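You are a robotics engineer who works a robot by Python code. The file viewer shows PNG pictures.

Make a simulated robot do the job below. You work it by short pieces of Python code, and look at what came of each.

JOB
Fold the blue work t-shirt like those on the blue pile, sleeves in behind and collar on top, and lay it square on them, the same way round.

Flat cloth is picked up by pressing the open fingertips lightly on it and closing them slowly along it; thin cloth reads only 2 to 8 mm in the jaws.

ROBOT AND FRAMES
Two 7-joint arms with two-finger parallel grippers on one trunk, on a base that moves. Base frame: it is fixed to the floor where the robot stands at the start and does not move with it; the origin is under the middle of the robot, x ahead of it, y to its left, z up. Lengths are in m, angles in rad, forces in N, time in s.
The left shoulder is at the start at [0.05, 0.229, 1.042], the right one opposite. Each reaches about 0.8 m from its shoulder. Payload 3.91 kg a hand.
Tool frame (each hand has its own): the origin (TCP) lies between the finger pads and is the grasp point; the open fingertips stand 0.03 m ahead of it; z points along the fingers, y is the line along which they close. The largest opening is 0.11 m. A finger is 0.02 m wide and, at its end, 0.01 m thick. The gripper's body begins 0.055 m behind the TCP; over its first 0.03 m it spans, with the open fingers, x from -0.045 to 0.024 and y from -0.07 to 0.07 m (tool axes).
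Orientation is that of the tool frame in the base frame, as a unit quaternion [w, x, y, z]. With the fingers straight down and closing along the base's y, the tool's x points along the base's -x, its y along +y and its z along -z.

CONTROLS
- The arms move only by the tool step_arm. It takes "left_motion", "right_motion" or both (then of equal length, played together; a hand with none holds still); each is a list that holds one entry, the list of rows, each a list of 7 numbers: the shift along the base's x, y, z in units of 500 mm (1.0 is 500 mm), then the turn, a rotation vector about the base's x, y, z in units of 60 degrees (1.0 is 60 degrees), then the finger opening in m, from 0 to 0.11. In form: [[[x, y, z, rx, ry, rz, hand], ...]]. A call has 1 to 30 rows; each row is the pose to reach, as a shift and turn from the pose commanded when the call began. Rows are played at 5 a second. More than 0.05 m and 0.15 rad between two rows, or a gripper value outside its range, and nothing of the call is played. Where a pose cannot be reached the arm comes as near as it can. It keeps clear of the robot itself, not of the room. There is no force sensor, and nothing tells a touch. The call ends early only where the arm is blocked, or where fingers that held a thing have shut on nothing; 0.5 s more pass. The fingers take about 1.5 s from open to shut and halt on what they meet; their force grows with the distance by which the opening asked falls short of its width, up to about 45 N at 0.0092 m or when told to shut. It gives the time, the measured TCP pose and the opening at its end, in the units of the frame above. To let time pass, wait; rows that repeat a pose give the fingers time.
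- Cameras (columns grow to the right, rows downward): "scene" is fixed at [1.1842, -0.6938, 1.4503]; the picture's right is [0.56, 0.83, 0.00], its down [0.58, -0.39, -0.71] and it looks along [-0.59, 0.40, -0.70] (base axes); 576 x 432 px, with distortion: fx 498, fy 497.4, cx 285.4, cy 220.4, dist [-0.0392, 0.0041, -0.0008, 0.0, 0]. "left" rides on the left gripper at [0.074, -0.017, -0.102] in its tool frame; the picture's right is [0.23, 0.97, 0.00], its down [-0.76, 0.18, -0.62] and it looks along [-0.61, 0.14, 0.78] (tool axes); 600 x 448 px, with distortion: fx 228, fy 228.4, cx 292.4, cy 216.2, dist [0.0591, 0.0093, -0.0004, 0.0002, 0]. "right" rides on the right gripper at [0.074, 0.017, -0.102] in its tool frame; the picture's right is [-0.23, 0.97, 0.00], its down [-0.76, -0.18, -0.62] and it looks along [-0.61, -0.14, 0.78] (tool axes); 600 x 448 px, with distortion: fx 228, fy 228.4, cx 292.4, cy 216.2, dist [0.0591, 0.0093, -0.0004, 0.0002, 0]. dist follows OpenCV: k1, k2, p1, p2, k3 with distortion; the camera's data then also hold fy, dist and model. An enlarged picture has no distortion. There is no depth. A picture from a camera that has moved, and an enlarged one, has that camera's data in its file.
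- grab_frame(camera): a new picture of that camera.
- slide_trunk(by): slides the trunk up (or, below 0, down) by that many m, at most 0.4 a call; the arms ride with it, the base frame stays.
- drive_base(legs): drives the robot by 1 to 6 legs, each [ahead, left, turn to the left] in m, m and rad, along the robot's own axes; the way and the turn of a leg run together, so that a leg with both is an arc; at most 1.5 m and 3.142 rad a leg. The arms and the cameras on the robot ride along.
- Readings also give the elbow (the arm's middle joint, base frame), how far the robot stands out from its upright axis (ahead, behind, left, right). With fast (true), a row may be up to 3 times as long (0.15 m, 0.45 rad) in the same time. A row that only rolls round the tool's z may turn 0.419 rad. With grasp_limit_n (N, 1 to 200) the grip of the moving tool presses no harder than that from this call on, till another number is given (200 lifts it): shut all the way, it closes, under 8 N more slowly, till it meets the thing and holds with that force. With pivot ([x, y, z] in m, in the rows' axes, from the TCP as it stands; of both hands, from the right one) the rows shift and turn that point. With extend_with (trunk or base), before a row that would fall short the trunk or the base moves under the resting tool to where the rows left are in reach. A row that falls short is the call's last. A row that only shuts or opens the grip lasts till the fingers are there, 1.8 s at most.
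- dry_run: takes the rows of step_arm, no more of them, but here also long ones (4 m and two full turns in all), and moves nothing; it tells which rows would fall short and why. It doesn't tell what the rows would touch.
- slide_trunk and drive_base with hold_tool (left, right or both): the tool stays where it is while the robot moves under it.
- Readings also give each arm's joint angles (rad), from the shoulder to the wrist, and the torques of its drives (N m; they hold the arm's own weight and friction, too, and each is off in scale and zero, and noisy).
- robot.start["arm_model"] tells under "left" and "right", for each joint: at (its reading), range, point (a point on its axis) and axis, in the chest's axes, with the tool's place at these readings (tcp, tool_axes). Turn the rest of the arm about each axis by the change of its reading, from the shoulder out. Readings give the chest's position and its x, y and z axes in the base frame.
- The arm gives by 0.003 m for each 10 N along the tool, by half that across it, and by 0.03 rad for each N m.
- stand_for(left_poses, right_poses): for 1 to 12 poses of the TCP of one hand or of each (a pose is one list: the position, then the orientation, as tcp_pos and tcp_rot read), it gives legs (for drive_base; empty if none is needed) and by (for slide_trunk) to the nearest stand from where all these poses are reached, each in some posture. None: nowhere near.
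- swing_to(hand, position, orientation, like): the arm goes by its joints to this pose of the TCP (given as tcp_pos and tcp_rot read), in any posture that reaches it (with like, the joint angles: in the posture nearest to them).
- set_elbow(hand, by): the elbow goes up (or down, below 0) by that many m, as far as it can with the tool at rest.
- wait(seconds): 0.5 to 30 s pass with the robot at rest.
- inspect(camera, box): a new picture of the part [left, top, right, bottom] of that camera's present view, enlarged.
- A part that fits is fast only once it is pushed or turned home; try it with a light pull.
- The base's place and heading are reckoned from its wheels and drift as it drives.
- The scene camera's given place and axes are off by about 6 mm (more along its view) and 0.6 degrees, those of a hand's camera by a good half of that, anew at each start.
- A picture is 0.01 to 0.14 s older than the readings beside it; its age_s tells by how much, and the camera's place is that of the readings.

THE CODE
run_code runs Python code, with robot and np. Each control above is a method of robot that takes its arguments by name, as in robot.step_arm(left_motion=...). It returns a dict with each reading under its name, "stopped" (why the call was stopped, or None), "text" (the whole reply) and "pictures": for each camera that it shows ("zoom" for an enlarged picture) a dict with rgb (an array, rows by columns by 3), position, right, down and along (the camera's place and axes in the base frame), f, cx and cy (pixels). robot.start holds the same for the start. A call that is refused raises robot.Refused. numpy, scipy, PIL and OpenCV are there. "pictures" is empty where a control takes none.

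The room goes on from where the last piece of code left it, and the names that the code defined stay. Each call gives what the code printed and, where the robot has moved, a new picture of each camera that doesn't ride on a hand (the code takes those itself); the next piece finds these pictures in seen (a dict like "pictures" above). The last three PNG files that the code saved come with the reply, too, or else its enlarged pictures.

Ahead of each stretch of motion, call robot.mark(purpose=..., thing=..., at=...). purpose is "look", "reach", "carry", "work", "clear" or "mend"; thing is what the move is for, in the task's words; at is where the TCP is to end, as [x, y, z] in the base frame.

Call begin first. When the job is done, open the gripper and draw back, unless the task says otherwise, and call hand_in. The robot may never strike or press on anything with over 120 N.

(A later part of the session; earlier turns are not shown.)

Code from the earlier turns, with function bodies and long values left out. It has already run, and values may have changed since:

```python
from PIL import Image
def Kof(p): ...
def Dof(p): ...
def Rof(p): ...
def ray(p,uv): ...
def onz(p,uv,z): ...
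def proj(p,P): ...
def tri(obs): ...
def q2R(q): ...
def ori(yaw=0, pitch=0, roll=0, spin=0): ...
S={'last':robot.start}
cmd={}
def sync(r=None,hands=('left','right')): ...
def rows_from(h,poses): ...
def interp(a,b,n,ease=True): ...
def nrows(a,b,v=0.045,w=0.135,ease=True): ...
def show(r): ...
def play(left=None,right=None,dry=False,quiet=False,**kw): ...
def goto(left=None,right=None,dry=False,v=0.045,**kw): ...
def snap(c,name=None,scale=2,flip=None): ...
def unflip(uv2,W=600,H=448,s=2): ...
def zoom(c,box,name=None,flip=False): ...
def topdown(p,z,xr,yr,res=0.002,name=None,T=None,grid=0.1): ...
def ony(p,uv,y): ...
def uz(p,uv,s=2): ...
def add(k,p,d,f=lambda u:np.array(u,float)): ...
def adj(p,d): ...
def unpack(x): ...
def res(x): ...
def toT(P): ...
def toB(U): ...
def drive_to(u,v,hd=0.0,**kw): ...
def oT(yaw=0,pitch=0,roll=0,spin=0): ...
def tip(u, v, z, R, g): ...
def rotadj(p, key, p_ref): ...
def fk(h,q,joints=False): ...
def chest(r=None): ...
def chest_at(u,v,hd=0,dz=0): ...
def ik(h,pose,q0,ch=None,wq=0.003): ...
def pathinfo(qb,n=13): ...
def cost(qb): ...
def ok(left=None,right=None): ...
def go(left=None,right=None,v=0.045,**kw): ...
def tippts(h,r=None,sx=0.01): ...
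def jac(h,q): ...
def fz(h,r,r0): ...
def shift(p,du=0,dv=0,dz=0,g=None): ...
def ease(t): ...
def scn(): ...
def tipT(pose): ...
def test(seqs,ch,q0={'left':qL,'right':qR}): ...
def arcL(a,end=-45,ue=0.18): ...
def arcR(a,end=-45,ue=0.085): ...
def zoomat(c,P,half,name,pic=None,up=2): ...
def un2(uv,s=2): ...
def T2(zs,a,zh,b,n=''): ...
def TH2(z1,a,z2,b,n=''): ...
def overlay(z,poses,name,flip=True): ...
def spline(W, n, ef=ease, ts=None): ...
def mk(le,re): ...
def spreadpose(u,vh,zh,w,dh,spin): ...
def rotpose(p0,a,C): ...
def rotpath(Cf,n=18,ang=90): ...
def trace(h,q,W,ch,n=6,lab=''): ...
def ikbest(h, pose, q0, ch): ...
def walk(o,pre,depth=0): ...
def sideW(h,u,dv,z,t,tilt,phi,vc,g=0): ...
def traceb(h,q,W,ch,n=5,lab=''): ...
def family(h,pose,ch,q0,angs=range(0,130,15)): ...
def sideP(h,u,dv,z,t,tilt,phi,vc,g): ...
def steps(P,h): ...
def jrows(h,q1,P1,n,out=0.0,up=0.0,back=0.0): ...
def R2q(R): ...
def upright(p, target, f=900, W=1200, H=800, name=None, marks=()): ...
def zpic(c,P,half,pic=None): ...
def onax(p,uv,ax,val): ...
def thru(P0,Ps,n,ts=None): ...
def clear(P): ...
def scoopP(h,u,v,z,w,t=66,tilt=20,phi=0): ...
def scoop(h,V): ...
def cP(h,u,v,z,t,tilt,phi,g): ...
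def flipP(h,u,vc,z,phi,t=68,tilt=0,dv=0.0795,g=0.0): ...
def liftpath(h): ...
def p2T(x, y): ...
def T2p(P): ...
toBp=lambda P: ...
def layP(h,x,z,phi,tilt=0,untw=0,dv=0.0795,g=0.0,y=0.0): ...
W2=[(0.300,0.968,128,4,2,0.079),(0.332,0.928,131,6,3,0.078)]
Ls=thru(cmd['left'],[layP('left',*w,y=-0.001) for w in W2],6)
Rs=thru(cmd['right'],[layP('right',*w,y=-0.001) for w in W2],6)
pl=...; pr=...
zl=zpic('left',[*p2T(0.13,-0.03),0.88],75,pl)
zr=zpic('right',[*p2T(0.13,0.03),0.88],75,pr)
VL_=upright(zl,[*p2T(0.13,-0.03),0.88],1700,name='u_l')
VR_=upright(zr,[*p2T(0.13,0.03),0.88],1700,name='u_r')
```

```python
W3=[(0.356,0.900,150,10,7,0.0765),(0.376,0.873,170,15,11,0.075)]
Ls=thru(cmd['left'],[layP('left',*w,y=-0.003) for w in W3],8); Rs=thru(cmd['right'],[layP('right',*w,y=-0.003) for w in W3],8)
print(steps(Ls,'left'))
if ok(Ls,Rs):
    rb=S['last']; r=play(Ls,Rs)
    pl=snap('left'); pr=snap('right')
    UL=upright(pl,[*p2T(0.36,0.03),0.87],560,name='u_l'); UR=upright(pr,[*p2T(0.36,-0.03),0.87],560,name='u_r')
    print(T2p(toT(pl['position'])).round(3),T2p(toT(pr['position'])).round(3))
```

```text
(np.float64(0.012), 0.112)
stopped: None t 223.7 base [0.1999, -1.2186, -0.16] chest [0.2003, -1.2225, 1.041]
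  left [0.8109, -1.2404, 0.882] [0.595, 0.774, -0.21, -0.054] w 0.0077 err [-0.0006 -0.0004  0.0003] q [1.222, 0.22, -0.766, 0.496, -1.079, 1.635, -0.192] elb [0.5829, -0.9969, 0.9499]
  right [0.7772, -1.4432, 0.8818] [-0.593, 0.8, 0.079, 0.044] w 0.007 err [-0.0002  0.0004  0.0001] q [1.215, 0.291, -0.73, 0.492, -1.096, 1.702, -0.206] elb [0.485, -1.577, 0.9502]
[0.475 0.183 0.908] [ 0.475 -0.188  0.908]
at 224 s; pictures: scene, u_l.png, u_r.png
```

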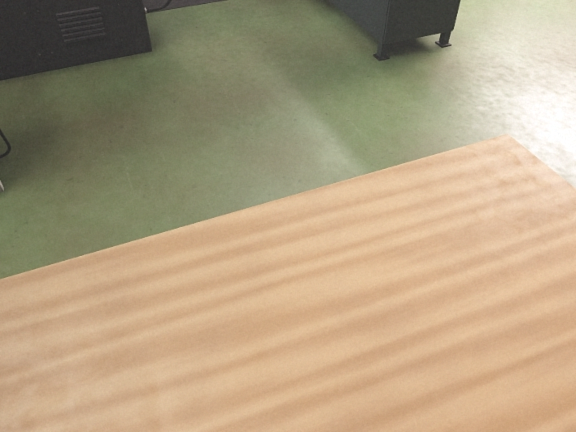

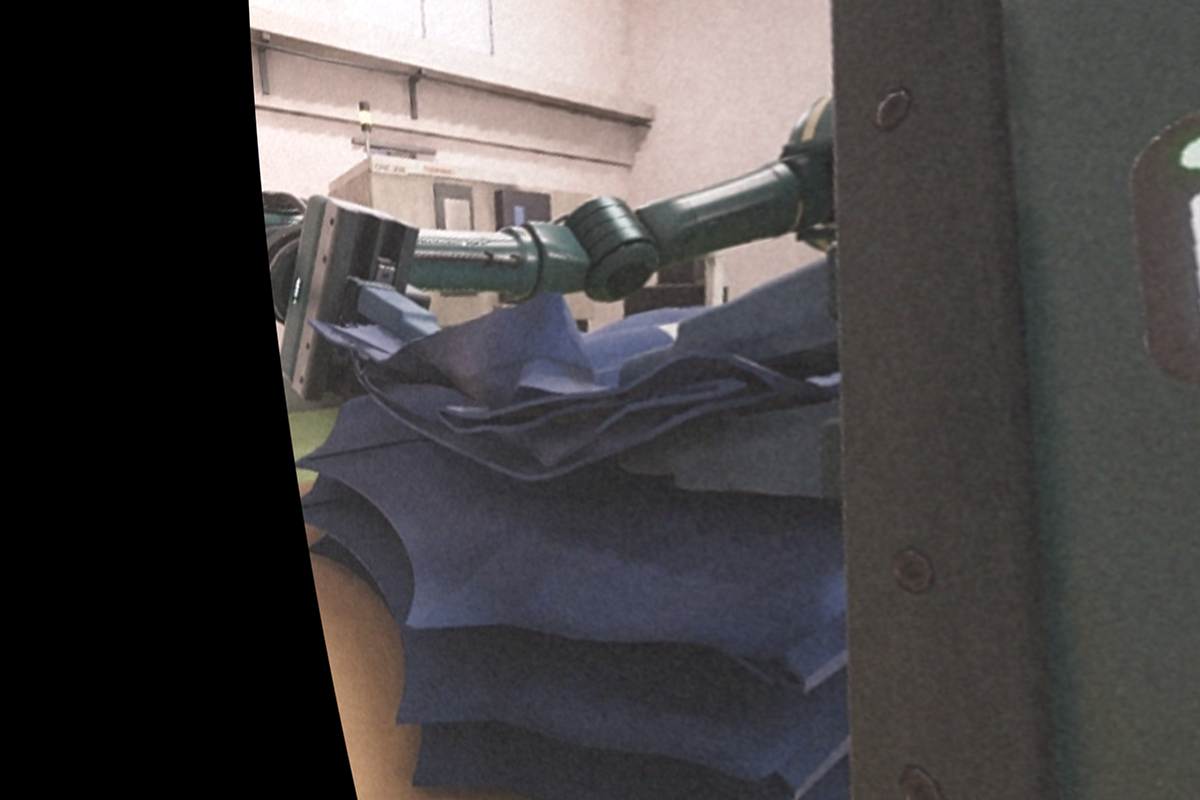

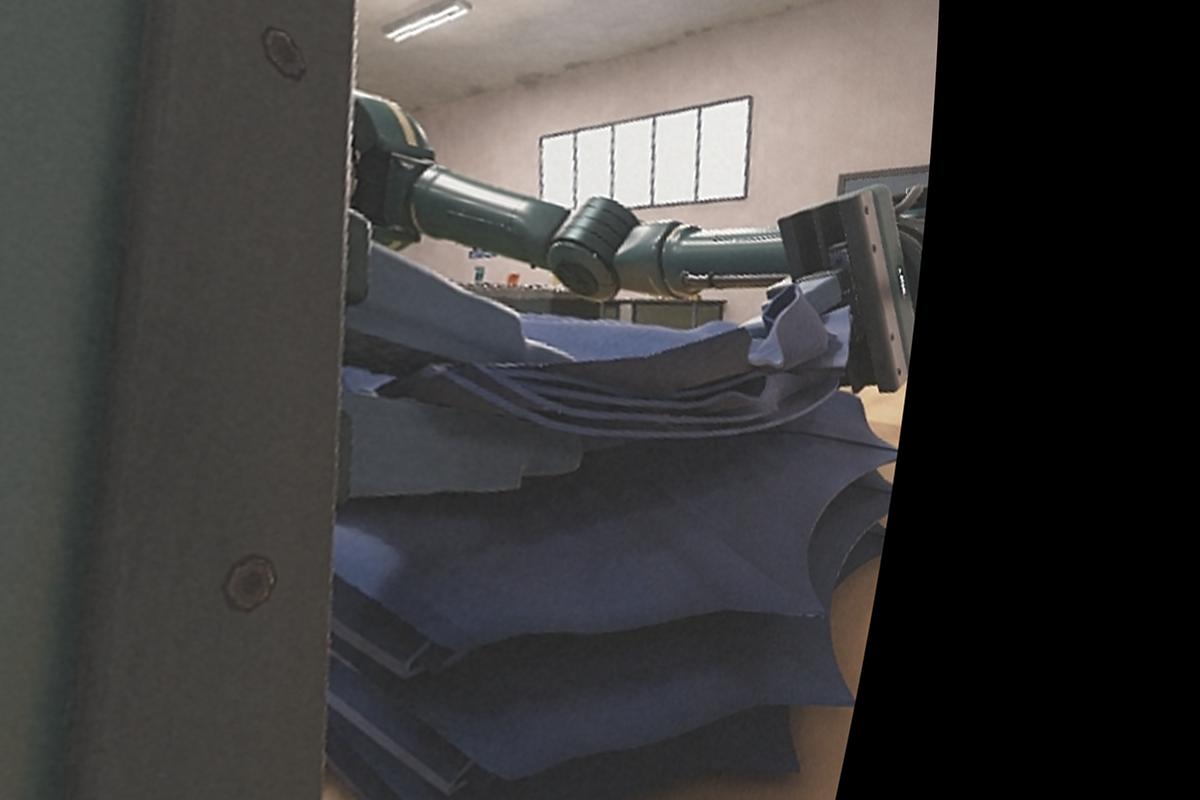

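```python
W4=[(0.376,0.879,172,14,11,0.076,0.020),(0.376,0.886,174,13,12,0.082,0.034),(0.376,0.887,175,12,15,0.115,0.040),(0.376,0.888,175,12,21,0.150,0.044),(0.374,0.893,172,13,28,0.180,0.050)]
ts=[0,0.2,0.38,0.6,0.82,1]
Ls=thru(cmd['left'],[layP('left',*w,y=-0.003) for w in W4],14,ts); Rs=thru(cmd['right'],[layP('right',*w,y=-0.003) for w in W4],14,ts)
for p in Ls[::2]+[Ls[-1]]:
    low=min(toT(p[0]+p[1].apply([x,s*(max(p[2],0.008)/2+0.01),0.03]))[2] for x in(-0.01,0.01) for s in(-1,1))
    body=min(toT(p[0]+p[1].apply([x,y,z]))[2] for x in(-0.026,0.026) for y in(-0.07,0.07) for z in(-0.055,-0.085))
    print(T2p(tipT(p)).round(3),round(p[2],3),'lowest fingertip %.3f body %.3f'%(low,body))
if ok(Ls,Rs):
    robot.mark(purpose='clear',thing='folded blue work t-shirt on the blue pile',at=[float(x) for x in Ls[-1][0]])
    r=play(Ls,Rs)
    pl=snap('left'); pr=snap('right')
    UL=upright(pl,[*p2T(0.33,0.03),0.87],700,name='u_l'); UR=upright(pr,[*p2T(0.33,-0.03),0.87],700,name='u_r')
```

```text
[0.376 0.072 0.874] 0.004 lowest fingertip 0.859 body 0.828
[0.376 0.073 0.878] 0.016 lowest fingertip 0.859 body 0.830
[0.376 0.076 0.884] 0.03 lowest fingertip 0.859 body 0.835
[0.376 0.094 0.887] 0.038 lowest fingertip 0.858 body 0.836
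[0.376 0.125 0.887] 0.042 lowest fingertip 0.857 body 0.835
[0.376 0.151 0.888] 0.045 lowest fingertip 0.856 body 0.836
[0.375 0.171 0.892] 0.049 lowest fingertip 0.857 body 0.838
[0.374 0.177 0.893] 0.05 lowest fingertip 0.858 body 0.840
stopped: None t 227.0 base [0.1999, -1.2186, -0.16] chest [0.2004, -1.2226, 1.041]
  left [0.819, -1.1336, 0.8994] [0.628, 0.774, -0.076, 0.024] w 0.0487 err [0.0004 0.0002 0.0001] q [0.979, 0.578, -0.623, 0.988, -0.983, 1.403, 0.063] elb [0.5379, -0.883, 0.9062]
  right [0.7494, -1.5467, 0.8993] [-0.615, 0.776, -0.052, 0.127] w 0.0504 err [-0.0003 -0.0003 -0.    ] q [0.981, 0.625, -0.576, 0.916, -0.976, 1.497, 0.021] elb [0.4072, -1.662, 0.912]
at 227 s; pictures: scene, u_l.png, u_r.png
```

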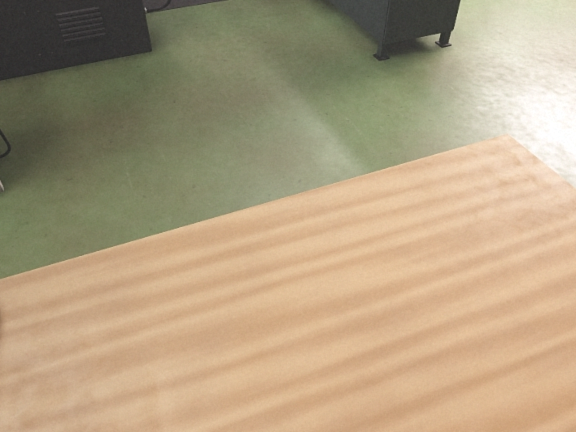

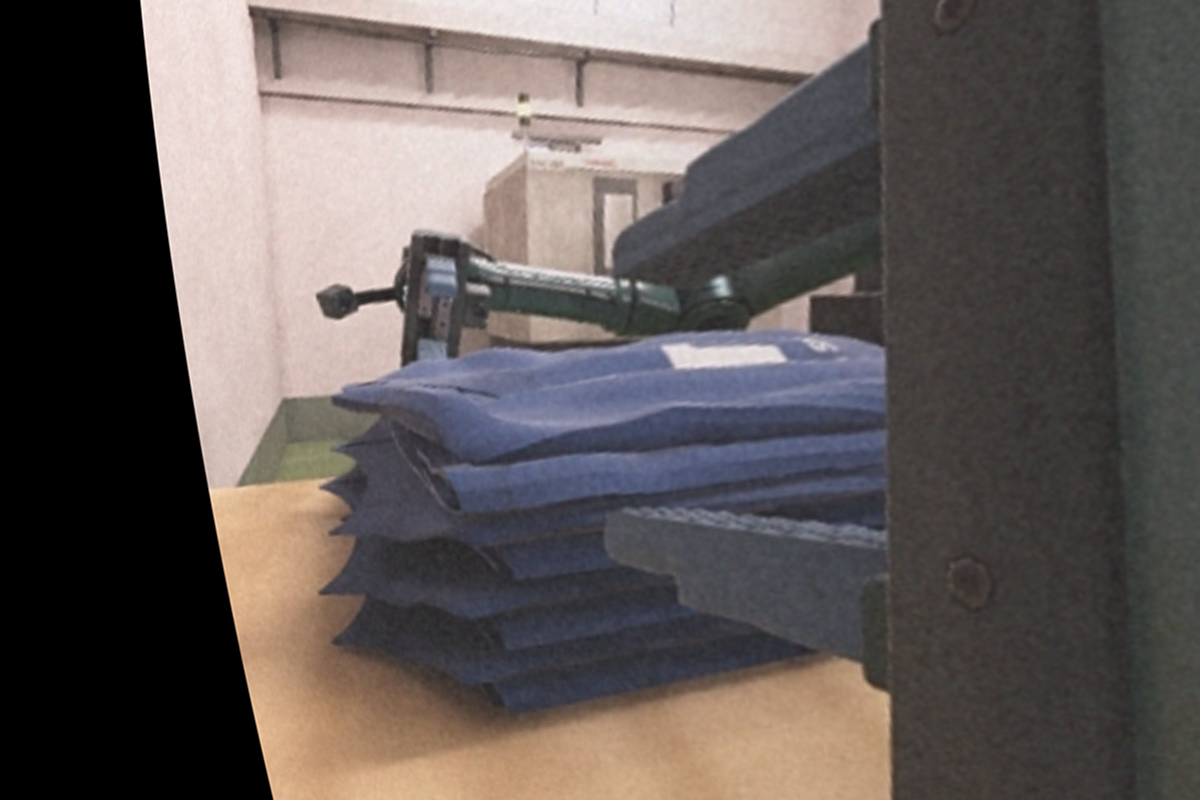

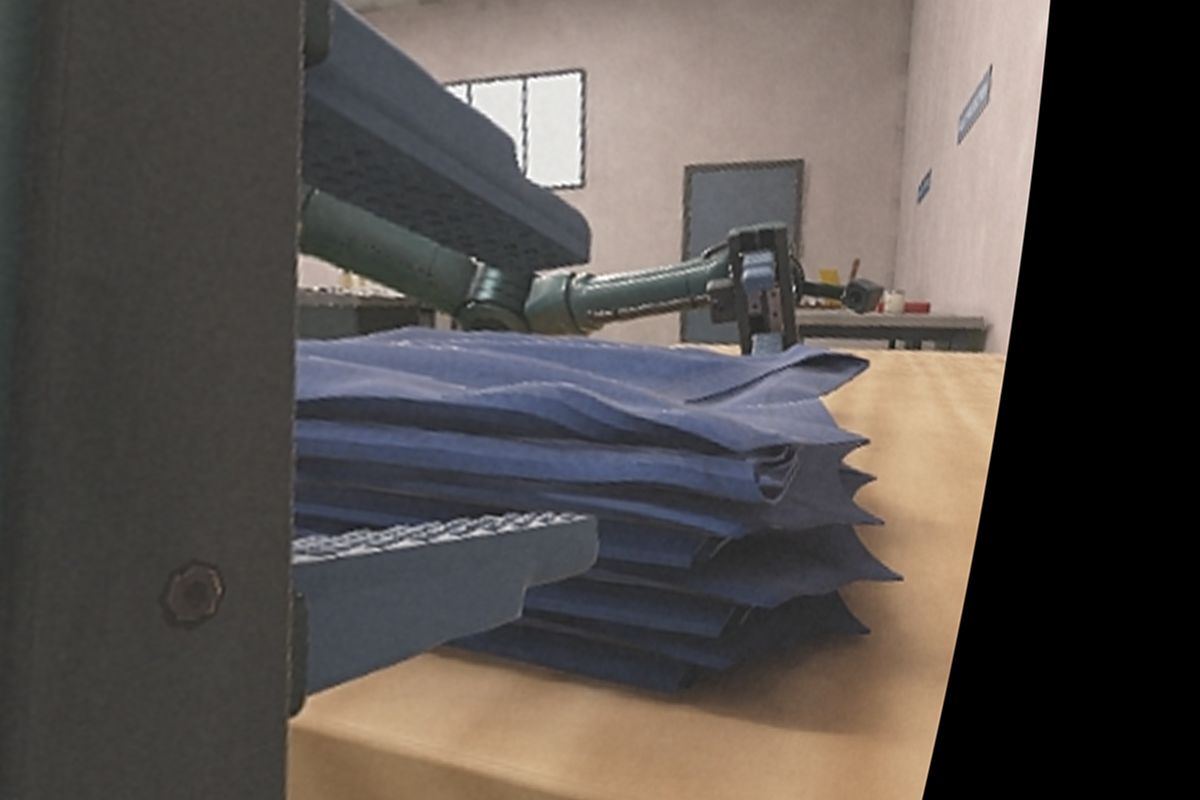

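```python
W5=[(0.345,0.96,150,10,20,0.205,0.08),(0.27,1.04,115,8,6,0.215,0.105),(0.20,1.08,92,8,0,0.215,0.11)]
Ls=thru(cmd['left'],[layP('left',*w) for w in W5],14); Rs=thru(cmd['right'],[layP('right',*w) for w in W5],14)
print(steps(Ls,'left'))
if ok(Ls,Rs):
    robot.mark(purpose='clear',thing='folded blue work t-shirt on the blue pile',at=[float(x) for x in Ls[-1][0]])
    r=play(Ls,Rs)
    pl=snap('left'); pr=snap('right')
    zl=zpic('left',[*p2T(0.26,0.0),0.86],190,pl); zr=zpic('right',[*p2T(0.26,0.0),0.86],190,pr)
    UL=upright(zl,[*p2T(0.26,0.0),0.85],1000,name='u_l'); UR=upright(zr,[*p2T(0.26,0.0),0.85],1000,name='u_r')
    A=topdown(zl,0.876,(0.0,0.5),(-0.225,0.225),0.00075,None,T=toBp,grid=0.05)
    B=topdown(zr,0.876,(0.0,0.5),(-0.225,0.225),0.00075,None,T=toBp,grid=0.05)
    Image.fromarray(np.hstack([A,B])).save('a_td.png')
```

```text
(np.float64(0.034), 0.182)
Traceback (most recent call last):
  File "code114", line 6, in <module>
    r=play(Ls,Rs)
  File "code3", line 46, in play
    r=robot.step_arm(**a,**kw); S['last']=r
Refused: row 6 steps farther than a row can; nothing moved
at 227 s; pictures: scene
```

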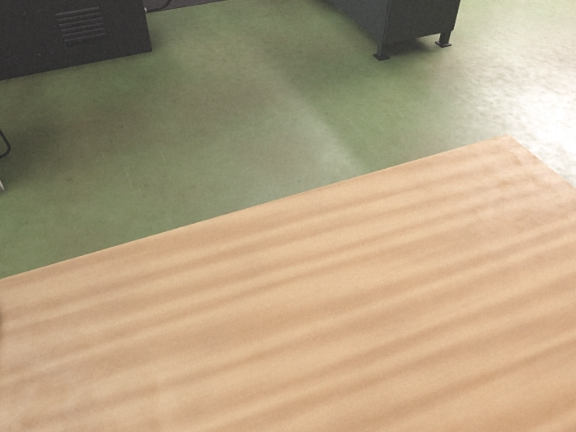

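```python
ts=[0,0.28,0.72,1]
Ls=thru(cmd['left'],[layP('left',*w) for w in W5],16,ts); Rs=thru(cmd['right'],[layP('right',*w) for w in W5],16,ts)
print(steps(Ls,'left'),steps(Rs,'right'))
if steps(Ls,'left')[1]<0.148 and ok(Ls,Rs):
    r=play(Ls,Rs)
    pl=snap('left'); pr=snap('right')
    zl=zpic('left',[*p2T(0.26,0.0),0.86],190,pl); zr=zpic('right',[*p2T(0.26,0.0),0.86],190,pr)
    UL=upright(zl,[*p2T(0.26,0.0),0.85],1000,name='u_l'); UR=upright(zr,[*p2T(0.26,0.0),0.85],1000,name='u_r')
    A=topdown(zl,0.876,(0.0,0.5),(-0.225,0.225),0.00075,None,T=toBp,grid=0.05)
    B=topdown(zr,0.876,(0.0,0.5),(-0.225,0.225),0.00075,None,T=toBp,grid=0.05)
    Image.fromarray(np.hstack([A,B])).save('a_td.png')
```

```text
(np.float64(0.021), 0.121) (np.float64(0.021), 0.121)
stopped: None t 230.7 base [0.1999, -1.2186, -0.16] chest [0.2005, -1.2226, 1.0411]
  left [0.6556, -1.0714, 1.0952] [-0.39, -0.567, 0.654, -0.313] w 0.1087 err [-0.0005 -0.0001  0.0002] q [1.103, 0.859, -0.326, 1.684, -0.995, 1.709, -0.586] elb [0.514, -0.8079, 0.9649]
  right [0.5765, -1.5464, 1.0951] [-0.333, 0.668, 0.551, 0.373] w 0.1099 err [-0.0002  0.0003  0.0001] q [1.075, 0.918, -0.271, 1.632, -0.963, 1.777, -0.637] elb [0.351, -1.7251, 0.9662]
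at 231 s; pictures: scene, u_l.png, u_r.png, a_td.png
```

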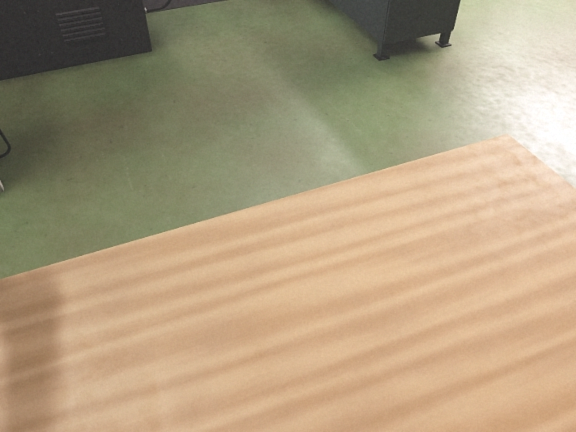

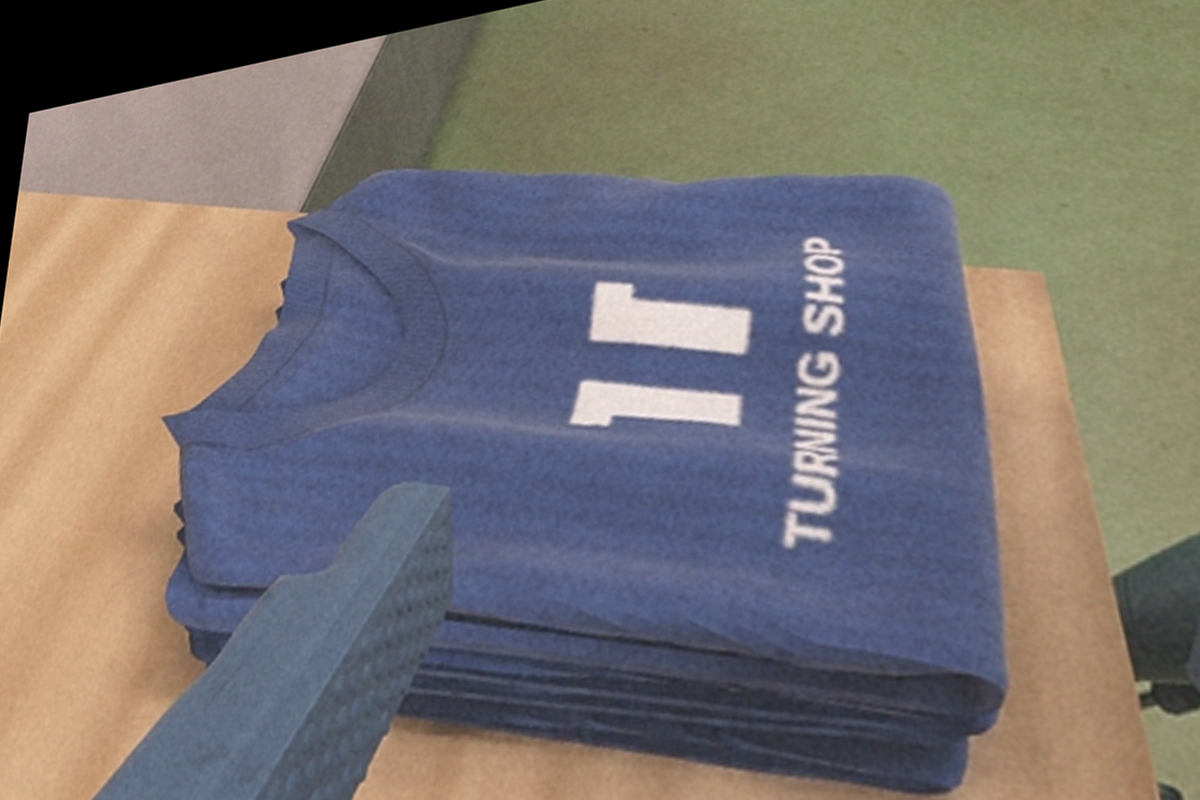

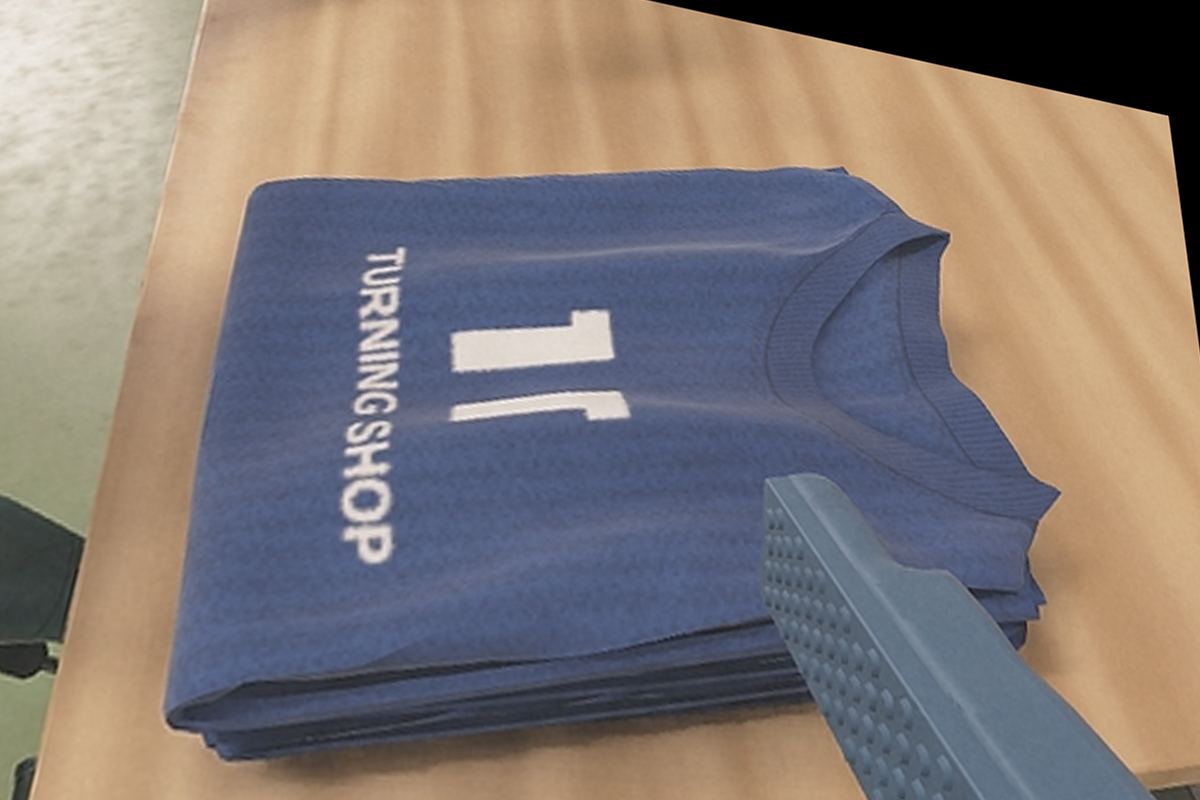

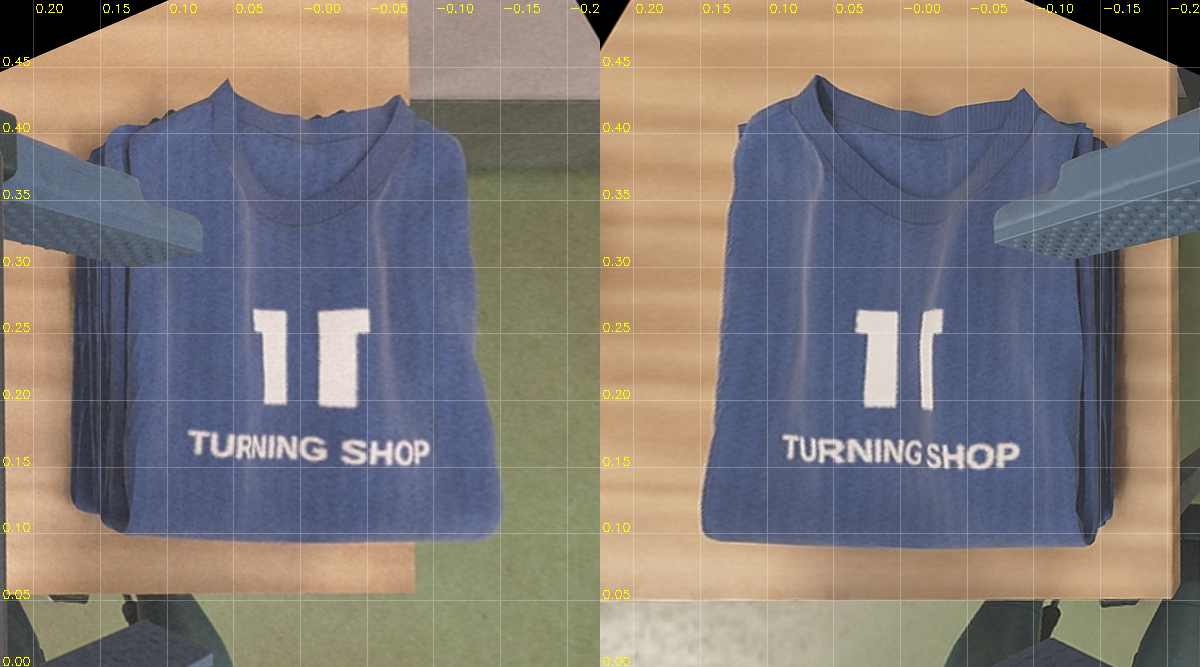

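```python
for n,a,b in (('neck L',(163,417),(949,234)),('neck R',(289,222),(1060,492)),('print top L',(570,424),(609,310)),('print top R',(596,283),(631,418)),('print bottom L',(741,425),(451,332)),('print bottom R',(751,309),(449,421)),('print inner L',(742,394),(452,372)),('print inner R',(748,354),(451,407)),('T',(783,546),(406,248)),('P',(806,240),(390,560))):
    X,e=tri([(UL,a),(UR,b)]); print(n,T2p(toT(X)).round(3),np.round(e,4))
c=[T2p(toT(onz(UL,[(1003,690)],0.868)[0])),T2p(toT(onz(UR,[(167,715)],0.868)[0])),T2p(toT(onz(UL,[(172,610)],0.862)[0])),T2p(toT(onz(UR,[(1038,612)],0.862)[0]))]
print('fold L, fold R, hem L, hem R',np.round(c,3))
print('turn against the pile, deg: fold %.1f hem %.1f'%(np.degrees(np.arctan2(c[1][0]-c[0][0],c[0][1]-c[1][1])),np.degrees(np.arctan2(c[3][0]-c[2][0],c[2][1]-c[3][1]))))
z1=zpic('left',[*p2T(0.17,0.14),0.84],85,pl); z2=zpic('right',[*p2T(0.17,-0.14),0.84],85,pr)
upright(z1,[*p2T(0.17,0.14),0.84],2000,name='u_l'); upright(z2,[*p2T(0.17,-0.14),0.84],2000,name='u_r')
for h in ('left','right'): print(h,T2p(tipT(cmd[h])).round(3),S['last'][h+'_gripper_width'])
```

```text
neck L [0.439 0.057 0.88 ] [0.0014 0.0014]
neck R [ 0.438 -0.087  0.865] [0.0025 0.0025]
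print top L [0.269 0.034 0.874] [0.0002 0.0002]
print top R [ 0.267 -0.04   0.886] [0.0002 0.0002]
print bottom L [0.196 0.027 0.876] [0.0007 0.0007]
print bottom R [ 0.194 -0.032  0.886] [0.0011 0.0011]
print inner L [0.195 0.007 0.872] [0.001 0.001]
print inner R [ 0.194 -0.015  0.874] [0.0007 0.0007]
T [0.177 0.085 0.878] [0.0013 0.0013]
P [ 0.169 -0.091  0.879] [0.0007 0.0007]
fold L, fold R, hem L, hem R [[ 0.098  0.129  0.868]
 [ 0.089 -0.137  0.868]
 [ 0.408  0.134  0.862]
 [ 0.411 -0.136  0.862]]
turn against the pile, deg: fold -2.0 hem 0.7
left [0.2   0.215 1.08 ] 0.1087
right [ 0.2   -0.215  1.08 ] 0.1099
at 231 s; pictures: u_l.png, u_r.png
```

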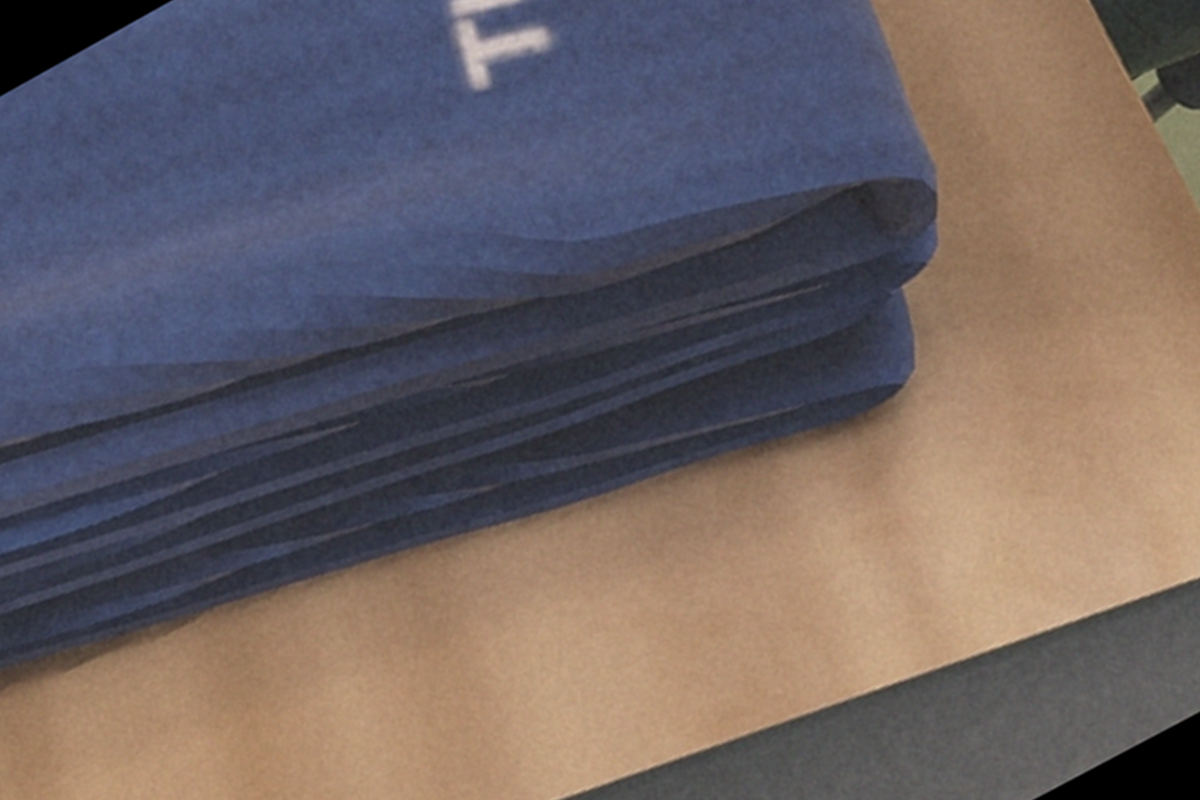

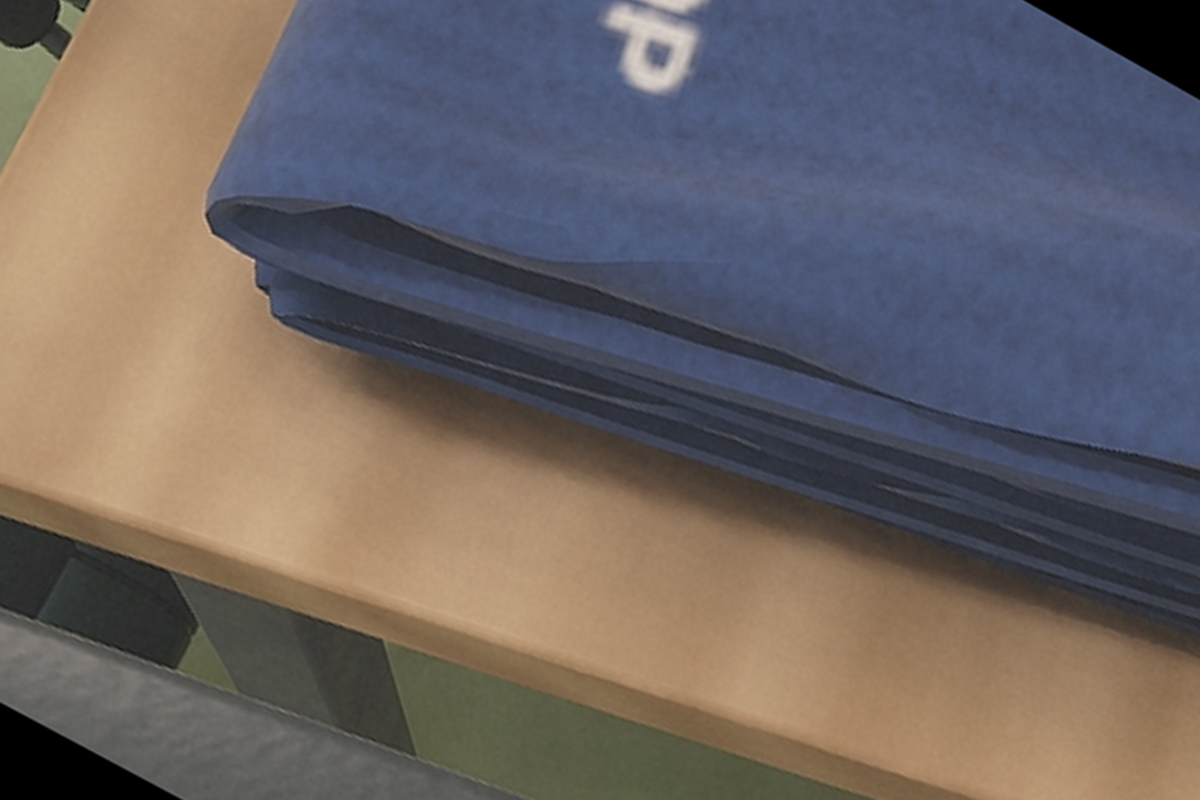

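Request:
hand_in()

```text
Handed in.
```

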